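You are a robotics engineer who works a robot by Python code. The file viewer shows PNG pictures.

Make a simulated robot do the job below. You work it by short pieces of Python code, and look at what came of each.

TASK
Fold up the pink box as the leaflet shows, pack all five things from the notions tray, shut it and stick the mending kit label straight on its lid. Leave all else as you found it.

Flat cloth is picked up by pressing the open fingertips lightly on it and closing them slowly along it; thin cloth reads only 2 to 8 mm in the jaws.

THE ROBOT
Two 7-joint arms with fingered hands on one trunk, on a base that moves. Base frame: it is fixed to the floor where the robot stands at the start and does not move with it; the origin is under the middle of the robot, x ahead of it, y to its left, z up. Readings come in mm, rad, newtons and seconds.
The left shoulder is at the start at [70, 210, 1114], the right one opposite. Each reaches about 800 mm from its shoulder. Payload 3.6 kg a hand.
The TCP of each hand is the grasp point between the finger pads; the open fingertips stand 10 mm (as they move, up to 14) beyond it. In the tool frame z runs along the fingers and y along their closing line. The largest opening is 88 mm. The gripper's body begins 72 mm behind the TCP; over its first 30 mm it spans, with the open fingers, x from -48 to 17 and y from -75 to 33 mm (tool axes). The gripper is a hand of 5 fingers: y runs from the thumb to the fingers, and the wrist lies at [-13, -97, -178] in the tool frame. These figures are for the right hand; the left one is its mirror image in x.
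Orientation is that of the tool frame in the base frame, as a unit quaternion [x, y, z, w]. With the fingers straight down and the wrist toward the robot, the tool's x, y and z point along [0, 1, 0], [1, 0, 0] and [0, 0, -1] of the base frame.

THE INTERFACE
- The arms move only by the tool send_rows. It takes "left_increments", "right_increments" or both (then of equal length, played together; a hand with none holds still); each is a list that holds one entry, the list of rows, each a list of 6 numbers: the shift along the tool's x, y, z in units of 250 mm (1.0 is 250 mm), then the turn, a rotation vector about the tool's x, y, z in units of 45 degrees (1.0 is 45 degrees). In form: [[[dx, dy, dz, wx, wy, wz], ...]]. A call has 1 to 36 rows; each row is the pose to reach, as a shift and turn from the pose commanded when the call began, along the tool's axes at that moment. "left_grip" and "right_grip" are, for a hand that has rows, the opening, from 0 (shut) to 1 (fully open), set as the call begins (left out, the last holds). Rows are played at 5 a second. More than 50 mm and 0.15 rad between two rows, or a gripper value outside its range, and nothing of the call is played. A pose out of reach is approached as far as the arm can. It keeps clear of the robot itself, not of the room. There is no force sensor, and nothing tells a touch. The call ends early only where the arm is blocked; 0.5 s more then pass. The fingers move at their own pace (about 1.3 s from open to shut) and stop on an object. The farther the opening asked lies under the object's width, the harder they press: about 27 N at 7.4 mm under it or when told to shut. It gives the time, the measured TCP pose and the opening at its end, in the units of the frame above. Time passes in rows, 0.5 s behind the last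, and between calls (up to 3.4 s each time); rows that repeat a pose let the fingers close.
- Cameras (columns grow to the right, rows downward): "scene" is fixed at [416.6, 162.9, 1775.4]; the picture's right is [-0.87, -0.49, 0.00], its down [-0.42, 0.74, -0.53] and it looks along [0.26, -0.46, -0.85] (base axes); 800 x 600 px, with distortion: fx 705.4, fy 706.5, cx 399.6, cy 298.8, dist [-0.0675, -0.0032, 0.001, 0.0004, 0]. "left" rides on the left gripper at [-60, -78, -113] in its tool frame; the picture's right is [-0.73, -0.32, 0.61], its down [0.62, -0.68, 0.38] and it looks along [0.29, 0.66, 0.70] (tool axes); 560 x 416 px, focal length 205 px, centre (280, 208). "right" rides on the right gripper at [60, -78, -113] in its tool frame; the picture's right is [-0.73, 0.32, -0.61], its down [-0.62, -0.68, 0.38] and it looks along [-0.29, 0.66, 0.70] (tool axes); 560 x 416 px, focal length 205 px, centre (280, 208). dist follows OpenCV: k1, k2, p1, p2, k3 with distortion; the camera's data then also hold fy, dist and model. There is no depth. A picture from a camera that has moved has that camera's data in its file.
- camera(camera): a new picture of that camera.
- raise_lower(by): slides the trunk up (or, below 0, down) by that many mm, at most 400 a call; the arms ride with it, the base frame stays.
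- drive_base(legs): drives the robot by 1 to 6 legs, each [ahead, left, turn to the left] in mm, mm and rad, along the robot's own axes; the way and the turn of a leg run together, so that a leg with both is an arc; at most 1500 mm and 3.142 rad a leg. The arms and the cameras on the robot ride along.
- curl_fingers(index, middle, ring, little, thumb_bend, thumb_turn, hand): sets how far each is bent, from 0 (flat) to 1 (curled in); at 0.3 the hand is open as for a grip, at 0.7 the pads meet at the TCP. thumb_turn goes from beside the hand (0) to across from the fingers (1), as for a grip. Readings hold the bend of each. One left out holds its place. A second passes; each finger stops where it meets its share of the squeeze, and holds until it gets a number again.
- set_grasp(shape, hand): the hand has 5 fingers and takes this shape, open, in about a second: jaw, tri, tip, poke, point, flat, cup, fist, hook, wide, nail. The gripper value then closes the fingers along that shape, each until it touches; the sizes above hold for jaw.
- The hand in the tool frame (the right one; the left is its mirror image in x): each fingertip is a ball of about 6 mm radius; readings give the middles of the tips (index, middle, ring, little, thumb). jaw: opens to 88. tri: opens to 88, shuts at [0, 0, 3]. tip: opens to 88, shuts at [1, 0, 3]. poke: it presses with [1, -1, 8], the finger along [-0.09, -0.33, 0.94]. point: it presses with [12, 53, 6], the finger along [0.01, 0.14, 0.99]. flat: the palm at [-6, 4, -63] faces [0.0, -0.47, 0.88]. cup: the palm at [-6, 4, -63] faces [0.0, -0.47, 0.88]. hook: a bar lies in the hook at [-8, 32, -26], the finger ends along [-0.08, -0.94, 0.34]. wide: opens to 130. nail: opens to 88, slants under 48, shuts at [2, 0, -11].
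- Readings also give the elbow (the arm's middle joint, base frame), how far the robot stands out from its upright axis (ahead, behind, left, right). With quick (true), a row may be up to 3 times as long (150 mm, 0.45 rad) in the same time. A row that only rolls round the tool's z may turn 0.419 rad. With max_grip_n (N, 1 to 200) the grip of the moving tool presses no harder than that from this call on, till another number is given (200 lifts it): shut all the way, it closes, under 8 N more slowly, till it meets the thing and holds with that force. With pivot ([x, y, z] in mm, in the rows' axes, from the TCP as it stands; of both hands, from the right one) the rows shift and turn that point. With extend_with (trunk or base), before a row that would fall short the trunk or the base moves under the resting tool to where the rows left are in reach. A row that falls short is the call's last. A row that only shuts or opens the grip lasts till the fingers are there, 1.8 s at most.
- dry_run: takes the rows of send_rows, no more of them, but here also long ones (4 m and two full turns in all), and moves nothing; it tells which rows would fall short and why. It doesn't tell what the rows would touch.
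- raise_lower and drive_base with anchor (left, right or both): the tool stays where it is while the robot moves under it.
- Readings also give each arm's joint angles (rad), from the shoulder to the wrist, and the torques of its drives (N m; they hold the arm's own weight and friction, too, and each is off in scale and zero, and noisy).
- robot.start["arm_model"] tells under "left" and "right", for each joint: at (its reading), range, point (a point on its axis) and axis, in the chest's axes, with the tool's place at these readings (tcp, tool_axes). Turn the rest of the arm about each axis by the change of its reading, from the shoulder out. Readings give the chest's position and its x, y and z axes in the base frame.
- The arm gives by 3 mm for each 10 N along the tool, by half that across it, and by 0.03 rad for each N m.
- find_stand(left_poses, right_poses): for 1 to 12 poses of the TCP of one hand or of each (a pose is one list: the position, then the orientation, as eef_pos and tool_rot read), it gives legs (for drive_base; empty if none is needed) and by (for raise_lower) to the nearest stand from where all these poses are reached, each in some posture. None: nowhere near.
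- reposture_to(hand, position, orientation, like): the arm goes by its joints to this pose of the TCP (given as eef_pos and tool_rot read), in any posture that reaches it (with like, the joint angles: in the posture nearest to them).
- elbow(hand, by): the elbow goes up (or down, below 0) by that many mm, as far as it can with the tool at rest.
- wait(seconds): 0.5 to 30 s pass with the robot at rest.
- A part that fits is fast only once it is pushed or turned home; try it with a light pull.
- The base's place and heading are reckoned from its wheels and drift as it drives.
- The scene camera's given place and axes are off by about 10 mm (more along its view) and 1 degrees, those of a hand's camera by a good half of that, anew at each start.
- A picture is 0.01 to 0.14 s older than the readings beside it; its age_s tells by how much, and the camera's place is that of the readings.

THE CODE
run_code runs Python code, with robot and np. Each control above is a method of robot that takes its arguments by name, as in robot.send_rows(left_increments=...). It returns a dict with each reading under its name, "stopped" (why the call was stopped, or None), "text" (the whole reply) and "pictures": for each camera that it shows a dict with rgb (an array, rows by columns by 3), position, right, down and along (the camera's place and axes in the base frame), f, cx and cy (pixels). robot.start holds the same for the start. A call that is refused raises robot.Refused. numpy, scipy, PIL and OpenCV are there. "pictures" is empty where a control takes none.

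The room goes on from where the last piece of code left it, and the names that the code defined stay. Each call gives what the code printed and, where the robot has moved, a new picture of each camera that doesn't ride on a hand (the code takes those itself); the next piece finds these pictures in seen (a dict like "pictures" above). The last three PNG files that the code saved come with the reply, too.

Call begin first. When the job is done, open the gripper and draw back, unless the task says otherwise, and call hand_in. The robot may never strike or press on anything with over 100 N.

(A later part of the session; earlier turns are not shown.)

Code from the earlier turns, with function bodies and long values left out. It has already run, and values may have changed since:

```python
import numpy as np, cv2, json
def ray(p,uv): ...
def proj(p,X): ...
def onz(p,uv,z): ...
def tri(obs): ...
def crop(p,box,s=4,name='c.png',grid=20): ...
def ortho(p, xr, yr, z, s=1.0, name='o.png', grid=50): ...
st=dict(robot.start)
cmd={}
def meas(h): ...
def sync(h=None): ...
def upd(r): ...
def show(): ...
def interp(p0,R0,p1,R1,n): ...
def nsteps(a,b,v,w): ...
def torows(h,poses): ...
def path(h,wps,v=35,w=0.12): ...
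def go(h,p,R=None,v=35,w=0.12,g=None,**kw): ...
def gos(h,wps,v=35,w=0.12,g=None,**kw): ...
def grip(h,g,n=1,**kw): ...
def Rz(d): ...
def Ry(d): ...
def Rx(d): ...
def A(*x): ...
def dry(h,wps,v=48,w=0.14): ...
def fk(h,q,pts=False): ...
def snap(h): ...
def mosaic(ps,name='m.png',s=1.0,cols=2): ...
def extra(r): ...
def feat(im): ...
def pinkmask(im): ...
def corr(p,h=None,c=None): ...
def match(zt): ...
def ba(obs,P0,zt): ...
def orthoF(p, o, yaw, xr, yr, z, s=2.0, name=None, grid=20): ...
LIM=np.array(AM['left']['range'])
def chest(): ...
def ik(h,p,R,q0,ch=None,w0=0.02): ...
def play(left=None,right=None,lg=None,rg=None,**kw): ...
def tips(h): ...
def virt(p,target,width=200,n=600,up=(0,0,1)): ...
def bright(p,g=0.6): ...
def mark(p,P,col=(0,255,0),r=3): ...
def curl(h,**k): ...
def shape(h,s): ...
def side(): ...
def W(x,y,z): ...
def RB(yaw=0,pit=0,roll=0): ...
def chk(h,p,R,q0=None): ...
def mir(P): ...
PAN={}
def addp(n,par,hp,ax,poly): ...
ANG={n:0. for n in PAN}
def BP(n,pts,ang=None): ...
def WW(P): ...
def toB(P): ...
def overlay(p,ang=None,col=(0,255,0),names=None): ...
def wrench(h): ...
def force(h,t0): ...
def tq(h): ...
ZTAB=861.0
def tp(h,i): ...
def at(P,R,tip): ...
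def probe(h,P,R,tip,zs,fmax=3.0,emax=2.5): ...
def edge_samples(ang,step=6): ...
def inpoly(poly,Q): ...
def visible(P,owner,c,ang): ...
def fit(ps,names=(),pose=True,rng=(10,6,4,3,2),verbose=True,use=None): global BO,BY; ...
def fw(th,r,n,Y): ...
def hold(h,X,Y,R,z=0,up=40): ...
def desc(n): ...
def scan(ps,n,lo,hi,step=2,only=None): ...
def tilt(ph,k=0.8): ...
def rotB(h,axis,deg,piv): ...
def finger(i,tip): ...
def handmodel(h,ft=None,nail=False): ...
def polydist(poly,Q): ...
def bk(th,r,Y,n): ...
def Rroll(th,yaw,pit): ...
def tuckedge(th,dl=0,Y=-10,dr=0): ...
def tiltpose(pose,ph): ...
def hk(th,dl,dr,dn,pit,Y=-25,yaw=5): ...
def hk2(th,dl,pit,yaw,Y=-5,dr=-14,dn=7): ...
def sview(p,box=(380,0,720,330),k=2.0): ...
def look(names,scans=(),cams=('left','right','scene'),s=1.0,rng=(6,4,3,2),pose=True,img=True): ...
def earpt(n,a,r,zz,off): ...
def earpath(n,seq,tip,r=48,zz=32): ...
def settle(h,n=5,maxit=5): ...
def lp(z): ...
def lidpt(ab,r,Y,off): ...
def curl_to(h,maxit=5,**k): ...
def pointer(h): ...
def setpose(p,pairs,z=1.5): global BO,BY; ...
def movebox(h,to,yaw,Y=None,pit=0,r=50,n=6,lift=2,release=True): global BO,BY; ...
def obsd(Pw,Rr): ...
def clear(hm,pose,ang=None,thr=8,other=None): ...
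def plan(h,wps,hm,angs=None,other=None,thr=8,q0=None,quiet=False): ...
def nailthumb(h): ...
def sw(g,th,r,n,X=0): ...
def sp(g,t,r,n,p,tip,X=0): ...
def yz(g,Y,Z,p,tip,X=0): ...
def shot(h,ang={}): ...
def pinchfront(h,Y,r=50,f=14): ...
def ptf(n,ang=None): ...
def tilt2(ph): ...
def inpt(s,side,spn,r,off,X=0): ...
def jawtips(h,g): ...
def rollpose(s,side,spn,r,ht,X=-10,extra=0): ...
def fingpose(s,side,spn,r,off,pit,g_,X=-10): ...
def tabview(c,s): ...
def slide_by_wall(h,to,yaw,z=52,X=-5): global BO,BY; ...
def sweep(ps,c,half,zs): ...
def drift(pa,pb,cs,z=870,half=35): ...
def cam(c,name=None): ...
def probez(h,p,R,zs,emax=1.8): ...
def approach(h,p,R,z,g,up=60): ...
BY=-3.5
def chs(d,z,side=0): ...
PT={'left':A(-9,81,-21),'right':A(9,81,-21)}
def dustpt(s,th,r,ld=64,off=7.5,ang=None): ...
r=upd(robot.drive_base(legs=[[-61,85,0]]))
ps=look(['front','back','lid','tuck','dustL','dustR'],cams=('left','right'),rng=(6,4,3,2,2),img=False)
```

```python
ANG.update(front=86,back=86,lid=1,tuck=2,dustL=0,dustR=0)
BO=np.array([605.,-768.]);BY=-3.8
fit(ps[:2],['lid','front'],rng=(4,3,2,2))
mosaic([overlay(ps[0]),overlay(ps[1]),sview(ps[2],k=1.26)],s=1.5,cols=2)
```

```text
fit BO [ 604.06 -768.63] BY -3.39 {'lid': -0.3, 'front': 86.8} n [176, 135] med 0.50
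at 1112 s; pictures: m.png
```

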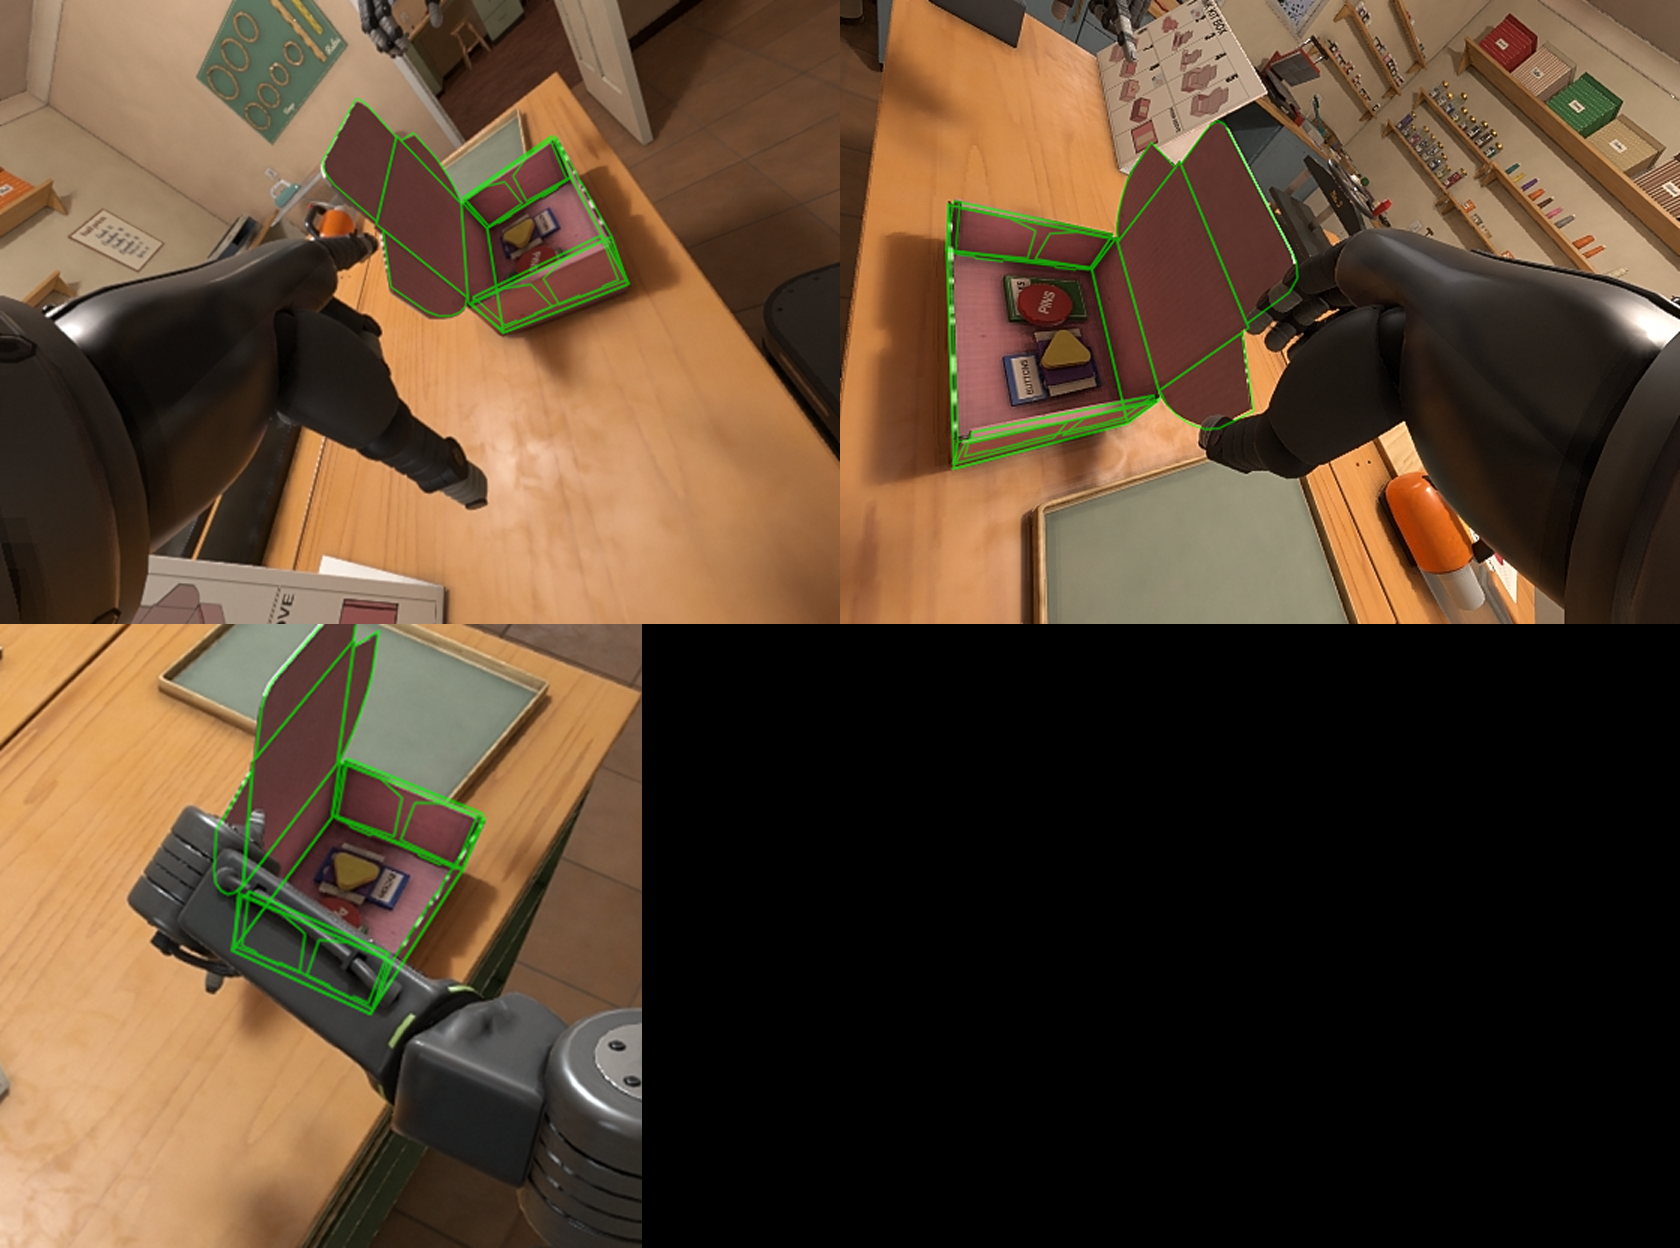

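```python
def tk(r,Y,off=0,ang=None): return WW(BP('tuck',[(273+r,Y,-off)],ang or ANG)[0])
RA=RB(0,-8)
hmr=handmodel('right');hmrc=handmodel('right',jawtips('right',0.04));hml=handmodel('left')
wA=[(W(40,-60,300),RB(15,-10)),(tk(85,40),RA),(tk(50,40),RA),(tk(17,40),RA)]
print(plan('right',wA,hmr,thr=15));print(clear(hmrc,wA[-1],ANG,10))
tl=np.array(st['left_fingertips'][0])
ths=[0,20,40,60,80,100,120]
wB=[at(dustpt(1,0,90,off=20),RB(-85,0),tl),at(dustpt(1,0,48,off=20),RB(-85,0),tl)]+[at(dustpt(1,t,48),RB(-85,0),tl) for t in ths]
print(plan('left',wB,hml,angs=[{'dustL':t} for t in [0,0]+ths],other=(hmrc,wA[-1]),thr=12))
```

```text
0 [ 40. -60. 300.] q [ 2.   0.7 -1.9  2.   1.1 -1.1  1.3] e0 m0.36 {}
1 [ 88.  40. 290.] q [ 2.   0.2 -1.9  1.6  1.2 -1.2  1.5] e0 m0.26 {}
2 [ 86.  40. 255.] q [ 1.9  0.2 -2.   1.6  1.1 -1.1  1.6] e0 m0.27 {}
3 [ 85.  40. 222.] q [ 1.9  0.2 -2.   1.6  1.  -1.1  1.6] e0 m0.27 {'lit-tuck': 14}
True
{'thT-lid': 7, 'ringT-tuck': 1, 'lit-tuck': 5, 'midT-tuck': 1, 'thT-tuck': 0, 'mid-tuck': 7, 'idx-tuck': 7, 'litT-tuck': 1, 'ring-tuck': 6, 'idxT-tuck': 1}
0 [102. 269. 113.] q [ 1.4  0.7 -1.5  0.9  2.2 -1.2 -1.5] e0 m0.17 {}
1 [102. 227. 113.] q [ 1.3  0.7 -1.5  1.   2.1 -1.2 -1.4] e0 m0.23 {'idx-dustL': 9, 'idxT-dustL': 11}
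2 [ 89. 227. 114.] q [ 1.3  0.7 -1.5  1.1  2.1 -1.2 -1.3] e0 m0.25 {'idx-dustL': -2, 'idxT-dustL': -1}
3 [ 72. 227. 115.] q [ 1.3  0.8 -1.5  1.2  2.1 -1.1 -1.3] e0 m0.28 {'idx-dustL': 0, 'idxT-dustL': 0}
4 [ 57. 221. 117.] q [ 1.3  0.8 -1.5  1.3  2.  -1.1 -1.2] e0 m0.31 {'idx-dustL': 2, 'idxT-dustL': 1}
5 [ 44. 210. 117.] q [ 1.3  0.9 -1.5  1.4  2.  -1.1 -1.1] e0 m0.34 {'idx-dustL': 3, 'idxT-dustL': 1}
6 [ 36. 195. 118.] q [ 1.3  0.9 -1.5  1.5  2.  -1.1 -1.1] e0 m0.36 {'idx-dustL': 4, 'idxT-dustL': 1}
7 [ 33. 178. 118.] q [ 1.3  0.9 -1.5  1.5  1.9 -1.  -1. ] e0 m0.38 {'idx-dustL': 4, 'idxT-dustL': 1}
8 [ 37. 162. 118.] q [ 1.3  0.8 -1.5  1.5  1.9 -1.  -1. ] e0 m0.39 {'idx-dustL': 4, 'idxT-dustL': 0}
True
at 1112 s; pictures: none, as the robot has not moved
```

```python
gos('right',wA[:2],v=30)
go('right',*wA[3],v=12)
gos('left',[(W(100,290,150),RB(-85,0))]+wB[:2],v=25,w=0.1)
show()
ps=look(['lid'],cams=('left','right'),rng=(3,2,2),img=False)
mosaic([overlay(ps[0]),overlay(ps[1])],s=1.6,cols=2)
```

```text
left [ 717.9 -547.4  973.3] err [-1.09  0.28 -0.86] rot [ 0.   -0.11  0.1 ] w 118.3 q [ 1.53  0.68 -1.92  1.01  2.44 -1.06 -1.45]
right [ 690.5 -733.4 1082.4] err [-0.58  0.31 -0.24] rot [ 0.3  -0.2   0.16] w 43.9 q [ 1.86  0.17 -1.98  1.61  1.01 -1.14  1.66]
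fit BO [ 606.7  -765.69] BY -3.74 {'lid': 1.8} n [178, 16] med 0.66
at 1118 s; pictures: scene, m.png
```

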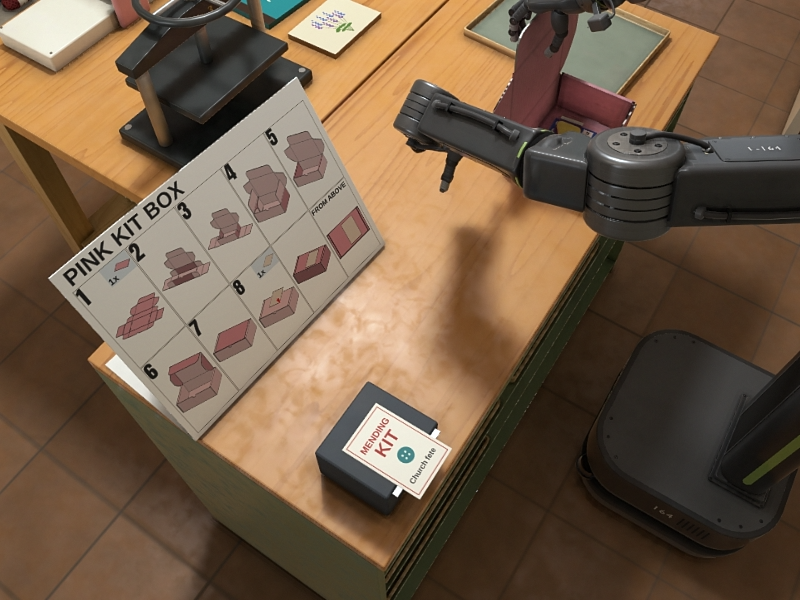

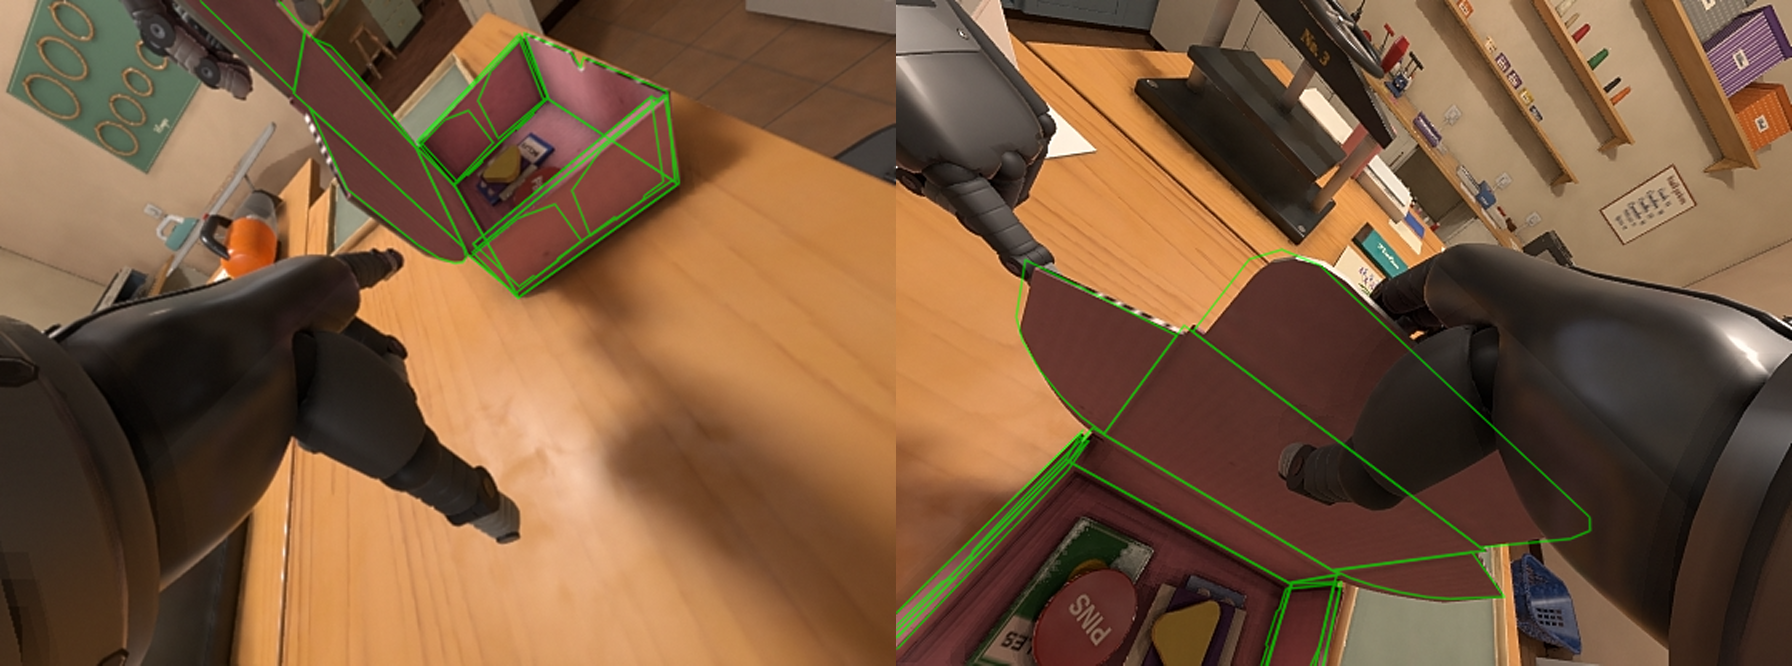

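```python
BO=np.array([605.5,-767.]);BY=-3.6;ANG['lid']=0.5
grip('right',0,5,max_grip_n=20)
RBL=RB(-85,0)
gos('left',[at(dustpt(1,t,48),RBL,tl) for t in (0,15,30,45,60)],v=8)
show()
ANG['dustL']=58
ps=look(['lid','dustL'],scans=[('dustL',30,70)],cams=('left','right'),rng=(5,3,2),img=False)
mosaic([overlay(ps[0]),overlay(ps[1])],s=1.6,cols=2)
```

```text
left [ 659.3 -559.9  976.2] err [-2.42  0.37 -1.82] rot [-0.23 -0.    0.32] w 112.6 q [ 1.57  0.85 -1.96  1.4   2.32 -0.89 -1.29]
right [ 690.7 -733.4 1082.3] err [-0.38  0.31 -0.34] rot [0.14 0.29 0.31] w 0.0 q [ 1.85  0.17 -1.99  1.61  1.   -1.13  1.66]
scan dustL 50.0 score 1.9 median 0.8
fit BO [ 602.43 -775.72] BY -5.28 {'lid': -2.5, 'dustL': 48.4} n [144, 18] med 0.62
at 1123 s; pictures: scene, m.png
```

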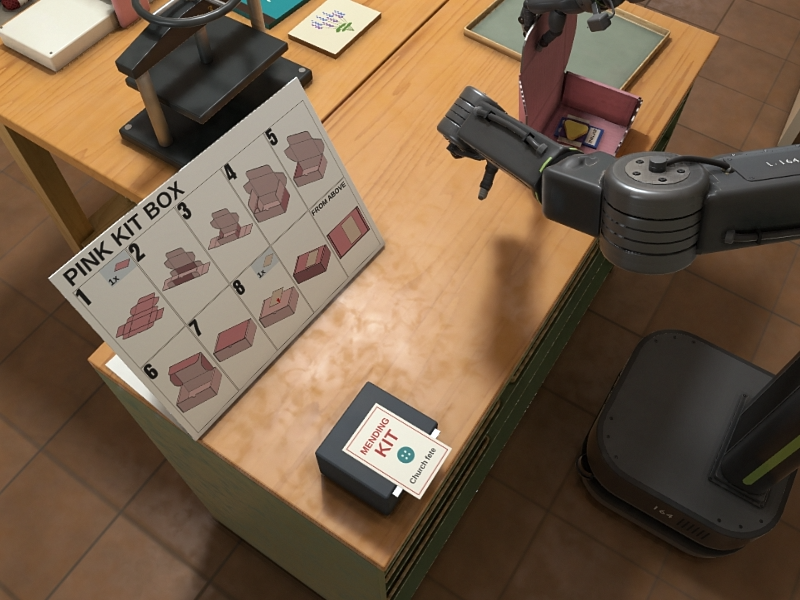

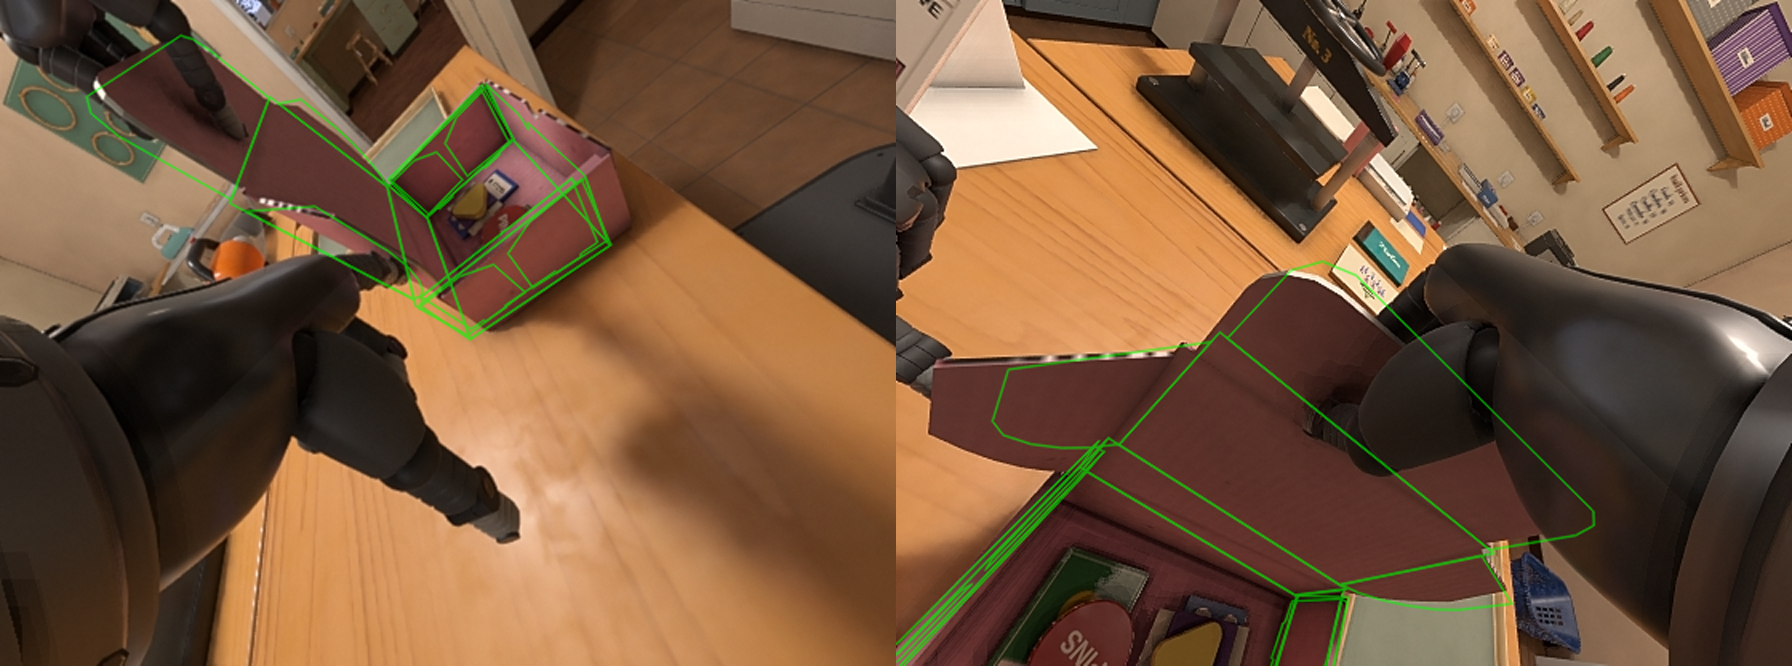

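```python
from scipy.optimize import minimize
def masks(p):
    f=cv2.GaussianBlur(p['rgb'].astype(np.float32),(0,0),1.0)+1
    R_,G_,B_=f[...,0],f[...,1],f[...,2]
    pk=(R_/G_>1.4)&(B_/G_>0.72)&(R_>45)
    dark=(R_<105)&(R_/G_<1.4)|(R_<50)
    grey=(R_/G_<1.12)&(R_<190)
    bg=~pk&~cv2.dilate(dark.astype(np.uint8),np.ones((3,3),np.uint8)).astype(bool)&~grey
    return pk,bg
SILP=['base','front','back','lid','tuck','dustL','dustR','sideL','sideR']
def sil(p,ang,bo,by,names=SILP):
    H,Wd=p['rgb'].shape[:2];im=np.zeros((H,Wd),np.uint8);Rm=Rz(by).as_matrix()
    for n in names:
        P=BP(n,PAN[n][3],ang)@Rm.T+A(bo[0],bo[1],ZTAB)
        d=(P-p['position'])@p['along']
        if (d<8).all(): continue
        if (d<8).any():
            Q=[]
            for i in range(len(P)):
                j=(i+1)%len(P)
                if d[i]>=8: Q.append(P[i])
                if (d[i]>=8)!=(d[j]>=8): Q.append(P[i]+(P[j]-P[i])*(8-d[i])/(d[j]-d[i]))
            P=np.array(Q)
        uv=np.clip(proj(p,P),-2e4,2e4)
        cv2.fillPoly(im,[np.round(uv*16).astype(np.int32)],255,cv2.LINE_AA,4)
    return im
def sfit(ps,names,sig=None,pose=True,iters=3,verbose=True):
    global BO,BY
    C=[]
    for p in ps:
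        pk,bg=masks(p);s0=sil(p,ANG,BO,BY)>0
        k=61 if p['h']!='scene' else 31
        near=cv2.dilate(s0.astype(np.uint8),np.ones((k,k),np.uint8))>0
        c=(bg.astype(np.float32)-pk.astype(np.float32))*near
        dist=np.linalg.norm(W(0,0,100)-p['position']);C.append(c*min(3,(dist/p['f'])/1.0))
    x0=np.r_[BO,BY,[ANG[n] for n in names]]
    sg=np.r_[[15,15,6] if pose else [.01]*3,[ (sig or {}).get(n,{'back':3,'front':4}.get(n,15)) for n in names]]
    def f(u):
        x=x0+u*sg;ang=dict(ANG);ang.update(zip(names,x[3:]))
        return sum(float(np.vdot(sil(p,ang,x[:2],x[2]).astype(np.float32),c))/255 for p,c in zip(ps,C))+25*(u@u)
    u=np.zeros(len(x0))
    for st_ in [0.6,0.25,0.1][:iters]:
        r=minimize(f,u,method='Nelder-Mead',options=dict(initial_simplex=np.vstack([u,u+st_*np.eye(len(u))]),xatol=0.01,fatol=1,maxfev=500));u=r.x
    x=x0+u*sg;BO=x[:2].copy();BY=float(x[2]);ANG.update(zip(names,map(float,x[3:])))
    if verbose: print('sfit',BO.round(1),'%.2f'%BY,{n:round(ANG[n],1) for n in names},'gain %.0f'%(f(np.zeros(len(u)))-r.fun))
import time
t=time.time()
BO=np.array([598.,-770.]);BY=-1;ANG.update(lid=-3,dustL=55)
ps.append(cam('scene'))
sfit(ps,['back','lid','tuck','dustL'])
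print(time.time()-t)
def mv(p):
    pk,bg=masks(p);im=p['rgb']//2;im[pk]=(255,0,255);im[bg]=(0,160,160);return im
mosaic([overlay(ps[0]),overlay(ps[1]),mv(ps[0]),mv(ps[1]),sview(ps[2],k=1.26)],s=1.15,cols=3)
```

```text
sfit [ 593.  -775.6] -0.48 {'back': 87.3, 'lid': -6.1, 'tuck': 7.2, 'dustL': 34.4} gain 9966
9.133936166763306
at 1123 s; pictures: m.png
```

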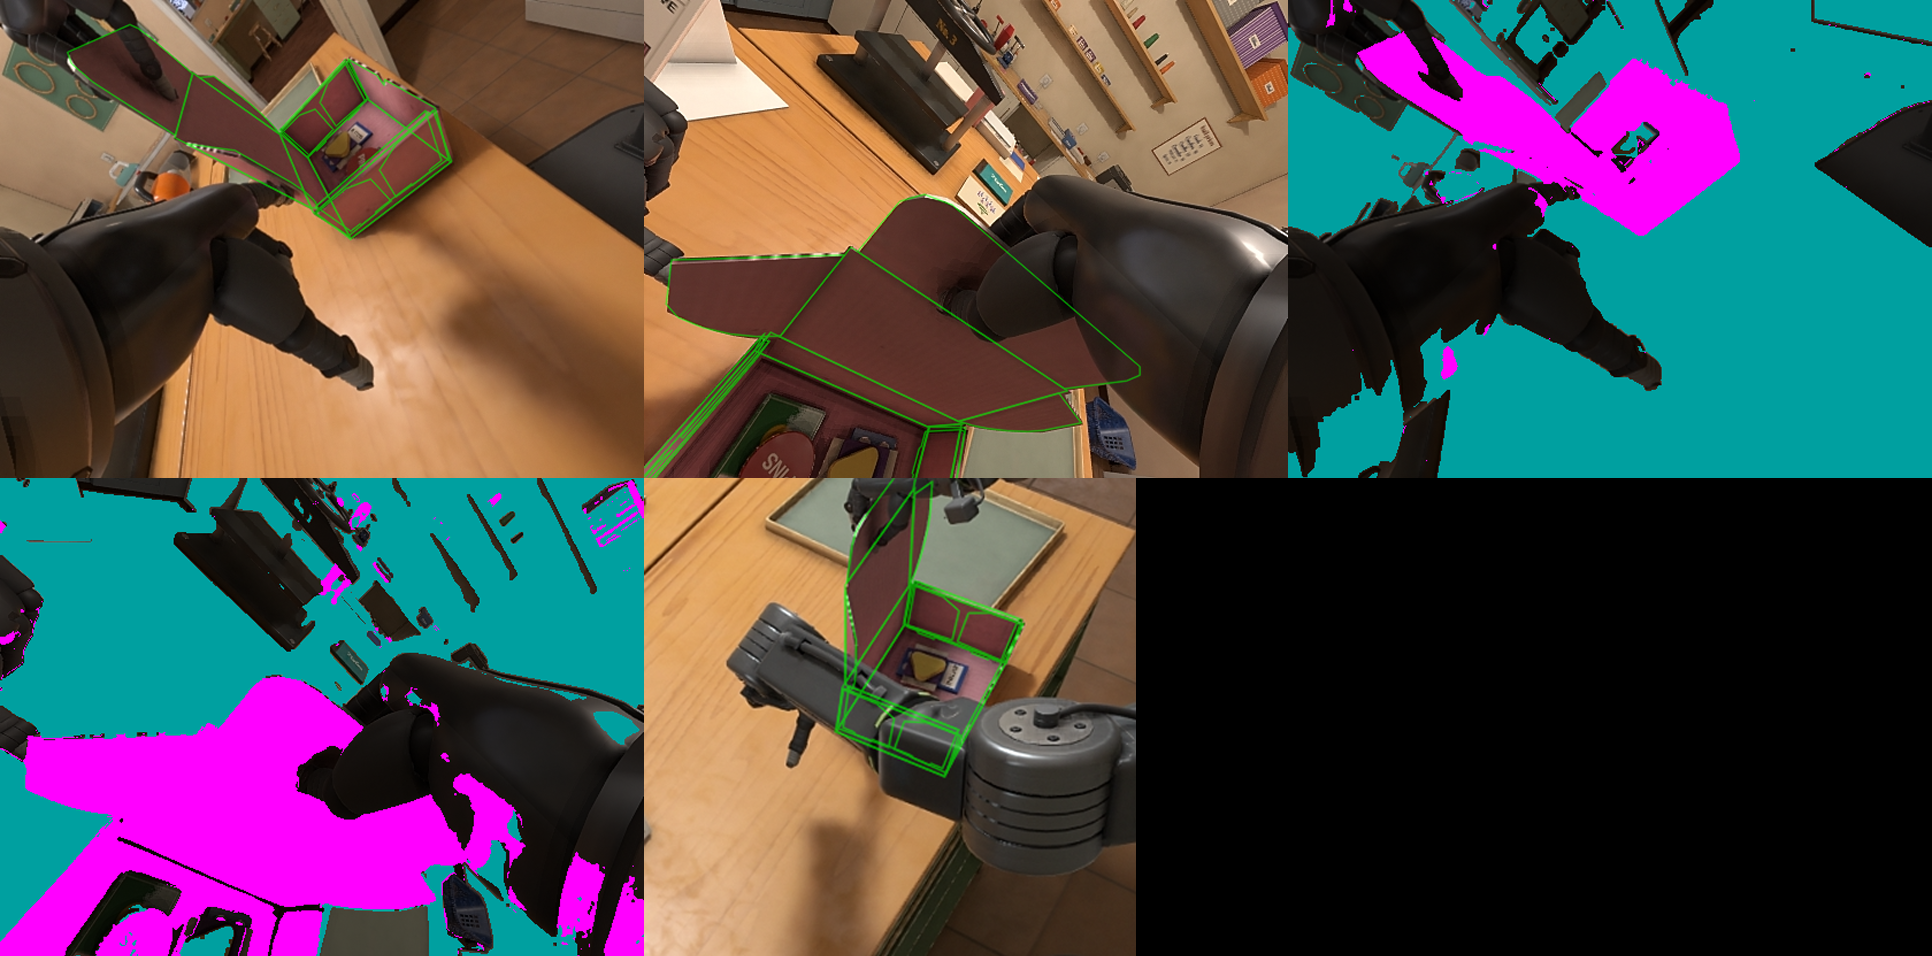

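```python
print(st['right_fingertips'],st['left_fingertips'][0],toB(tips('left')[0]),toB(tips('right')[4]))
def look2(names,cams=('left','right','scene'),s=1.15,img=True,**kw):
    ps=[cam(c) for c in cams];sfit(ps,names,**kw)
    if img: mosaic([overlay(p) if p['h']!='scene' else sview(p,k=1.26) for p in ps],s=s,cols=3)
    return ps
def inpanel(n,P):
    R,t=ptf(n,ANG);return (toB(P)-t-A(0,0,1.5))@R
print(inpanel('dustL',tips('left')[0]))
tl=np.array(st['left_fingertips'][0])
gos('left',[at(dustpt(1,t,46),RBL,tl) for t in (45,55,65)],v=6)
ANG['dustL']=58
ps=look2(['back','lid','tuck','dustL'])
print(inpanel('dustL',tips('left')[0]),st['right_fingertips'],st['left_fingertips'][0])
```

```text
[[4.7, 0.0, 3.0], [-10.0, 2.1, 2.1], [-21.7, 2.1, 1.3], [-35.9, 4.3, -9.6], [-0.9, -10.4, 2.8]] [-6.0, 75.7, -14.4] [ 61.37 140.44 129.9 ] [ 87.36  42.59 217.13]
[195.41 144.17  -7.85]
sfit [ 600.7 -773.4] -0.63 {'back': 86.5, 'lid': -2.0, 'tuck': 8.6, 'dustL': 81.7} gain 8311
[211.19 154.47  -8.95] [[6.1, 0.1, 2.7], [-9.3, 1.7, 2.3], [-23.9, 1.8, 0.5], [-34.9, 3.4, -9.7], [-1.5, -9.2, 2.2]] [-16.7, 82.7, -22.8]
at 1126 s; pictures: scene, m.png
```

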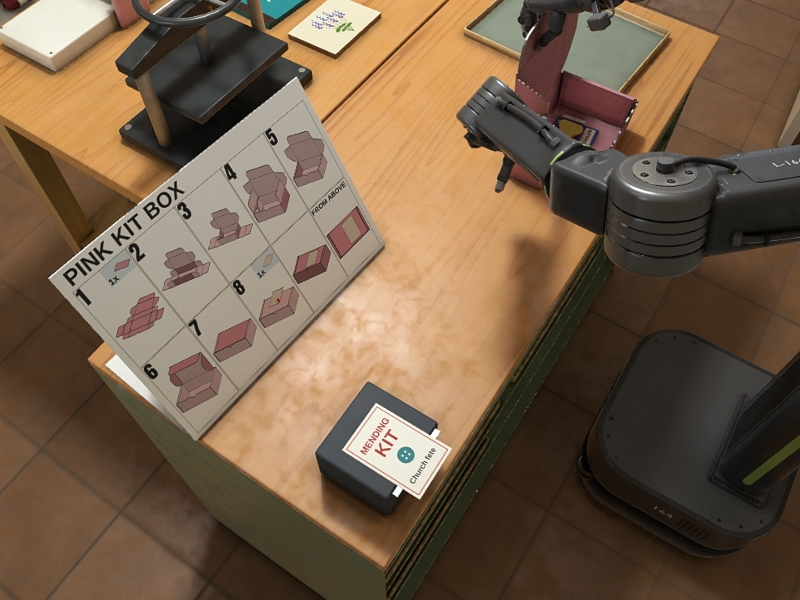

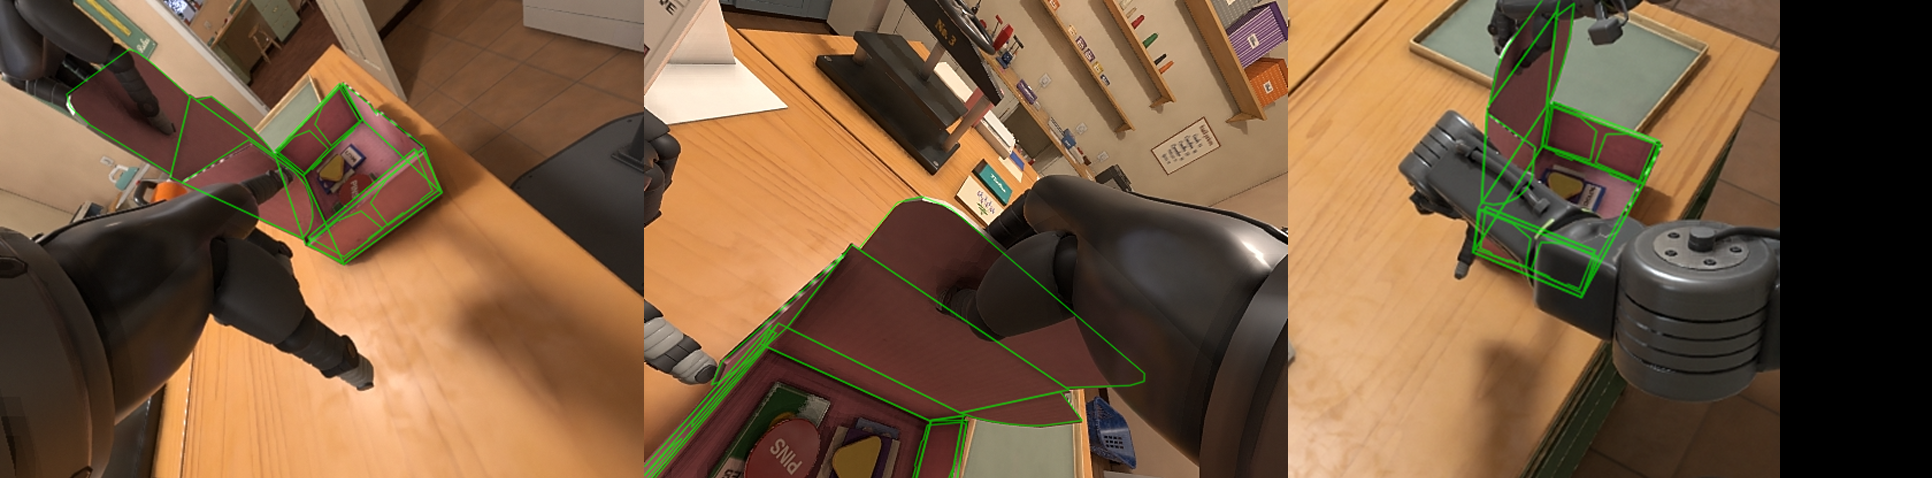

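```python
tl=PT['left'].copy()
gos('left',[at(dustpt(1,65,52,off=12),RBL,tl),at(dustpt(1,45,48,off=16),RBL,tl)],v=8)
ANG['dustL']=52
ps=look2(['back','lid','tuck','dustL'],img=False)
tl=np.array(st['left_fingertips'][0]);print(tl)
t0_=ANG['dustL']
gos('left',[at(dustpt(1,t0_,44,ld=70,off=16),RBL,tl)]+[at(dustpt(1,t,44,ld=70),RBL,tl) for t in np.linspace(t0_+8,100,5)],v=7)
ANG['dustL']=95
ps=look2(['back','lid','tuck','dustL'])
print(inpanel('dustL',tips('left')[0]),st['right_fingertips'],st['left_fingertips'][0])
```

```text
sfit [ 605.6 -761.3] -8.78 {'back': 86.7, 'lid': 2.3, 'tuck': 4.0, 'dustL': 37.3} gain 23386
[ -7.1  81.8 -22.3]
sfit [ 605. -749.] -14.99 {'back': 88.3, 'lid': -0.2, 'tuck': 2.4, 'dustL': 39.7} gain 17256
[206.52 125.26  50.17] [[5.7, 3.9, 4.2], [-9.3, 1.7, 2.3], [-23.1, 0.5, -1.5], [-34.9, -0.7, -9.7], [0.4, -7.0, 2.4]] [-10.3, 81.1, -20.6]
at 1131 s; pictures: scene, m.png
```

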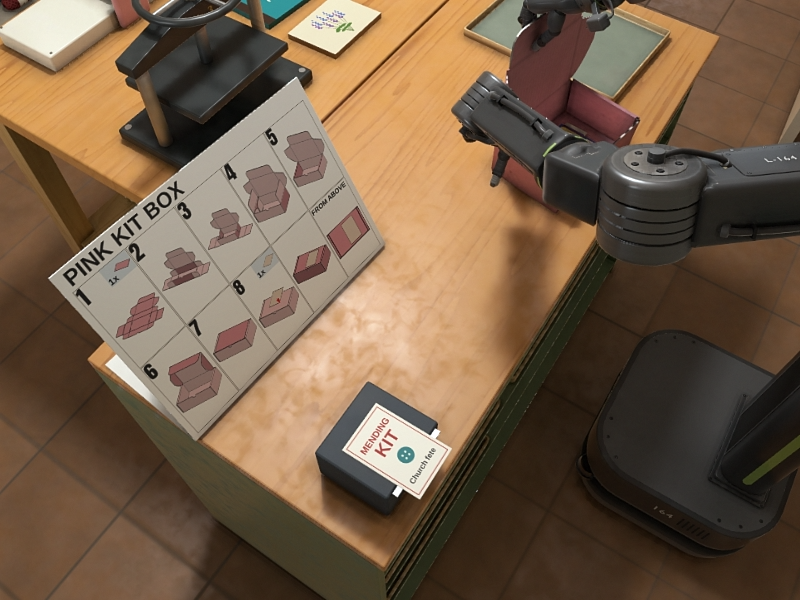

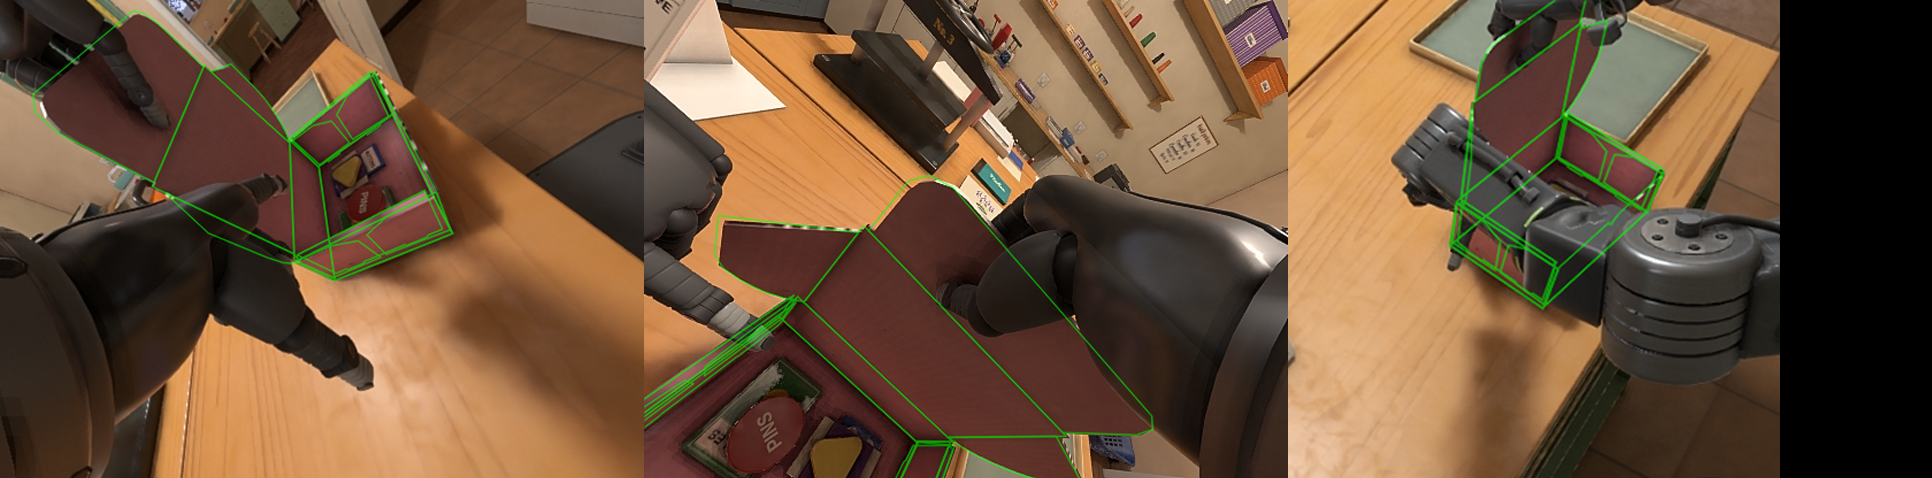

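```python
print(toB(tips('left')[0]))
p0=cmd['left'][0].copy();d=Rz(BY).apply([-1,0,0]);e=Rz(BY).apply([0,1,0])
wps=[(p0+d*30,RBL),(p0+d*30+e*100+A(0,0,20),RBL)]
print(plan('left',wps,hml,thr=12))
gos('left',wps,v=15)
grip('right',0.45,4,max_grip_n=200)
go('right',cmd['right'][0]+A(0,0,75),v=15)
gos('right',[(W(0,-120,300),RB(40,-10)),(W(-5,-130,170),RB(85))],v=30)
shape('right','tri');grip('right',0.45,4)
ps=look2(['back','lid','dustL'])
```

```text
[ 17.38  86.8  140.56]
0 [-23. 169. 120.] q [ 1.3  0.9 -1.6  1.6  2.  -1.  -1. ] e0 m0.43 {}
1 [-23. 269. 140.] q [ 1.3  1.  -1.5  1.4  2.1 -1.2 -1.3] e0 m0.23 {}
True
sfit [ 605.4 -749.2] -14.37 {'back': 88.3, 'lid': -0.7, 'dustL': 42.8} gain 362
at 1144 s; pictures: scene, m.png
```

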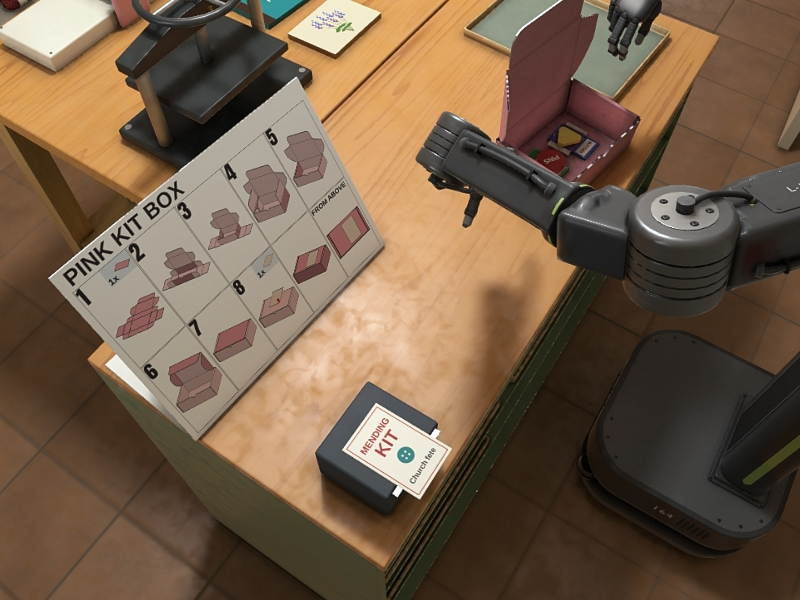

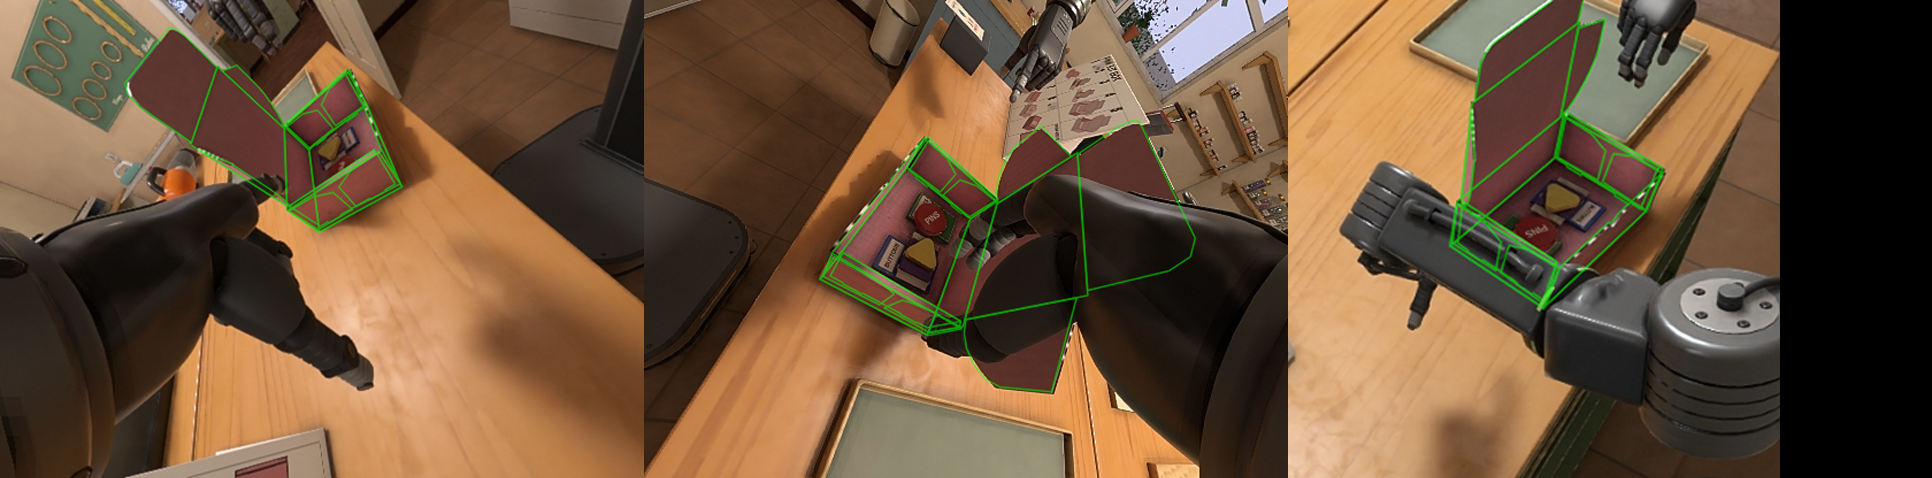

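```python
slide_by_wall('right',(618,-760),-4)
gos('right',[(W(-10,-140,200),RB(70,-5))],v=30)
ps=look2(['back','lid','dustL'])
shape('right','jaw');grip('right',0.5,4,max_grip_n=200)
```

```text
sfit [ 611.5 -764.2] 0.58 {'back': 88.5, 'lid': -2.6, 'dustL': 36.6} gain 7693
at 1159 s; pictures: scene, m.png
```

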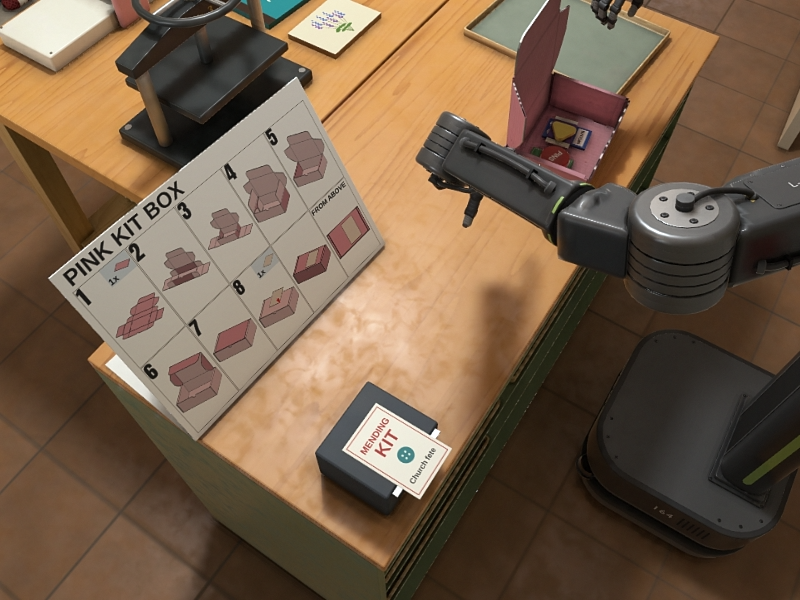

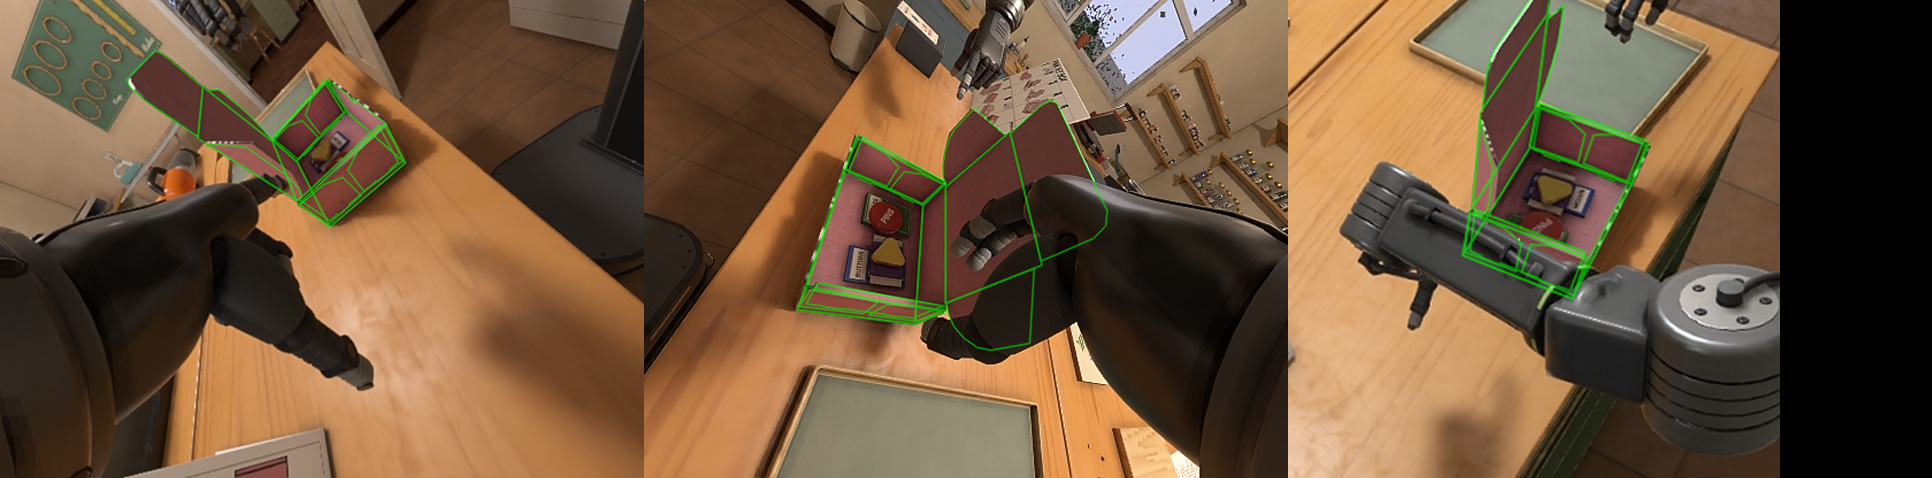

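```python
RA=RB(0,-8);tl=PT['left'].copy()
wA=[(W(30,-70,300),RB(25,-10)),(tk(85,45),RA),(tk(17,45),RA)]
print(plan('right',wA,hmr,thr=12))
def RL(t): return RB(max(-88,t-180),0)
wB=[(W(20,290,140),RB(-85)),at(dustpt(1,37,50,ld=70,off=45),RL(0),tl),at(dustpt(1,37,44,ld=70,off=18),RL(0),tl)]
print(plan('left',wB,hml,thr=12,other=(hmrc,wA[-1])))
gos('right',wA[:2],v=30);go('right',*wA[2],v=12)
gos('left',wB,v=20)
ps=look2(['back','lid','dustL'])
print(inpanel('dustL',tips('left')[0]))
```

```text
0 [ 30. -70. 300.] q [ 1.8  0.8 -1.7  2.   1.1 -0.9  0.9] e0 m0.48 {}
1 [ 83.  45. 290.] q [ 1.9  0.2 -1.9  1.6  1.1 -1.1  1.5] e0 m0.27 {}
2 [ 81.  45. 222.] q [ 1.8  0.2 -1.9  1.6  0.9 -1.1  1.6] e0 m0.30 {}
True
0 [ 20. 290. 140.] q [ 1.3  1.1 -1.5  1.5  2.1 -1.1 -1.2] e0 m0.33 {}
1 [ 88. 246. 120.] q [ 1.3  0.8 -1.5  1.1  2.1 -1.2 -1.3] e0 m0.25 {}
2 [ 70. 225. 121.] q [ 1.3  0.8 -1.5  1.3  2.  -1.1 -1.2] e0 m0.31 {'idx-dustL': 11, 'idxT-dustL': 10}
True
sfit [ 611.9 -763.9] 0.31 {'back': 88.0, 'lid': -1.8, 'dustL': 44.5} gain 1016
[208.12 142.21 -21.3 ]
at 1166 s; pictures: scene, m.png
```

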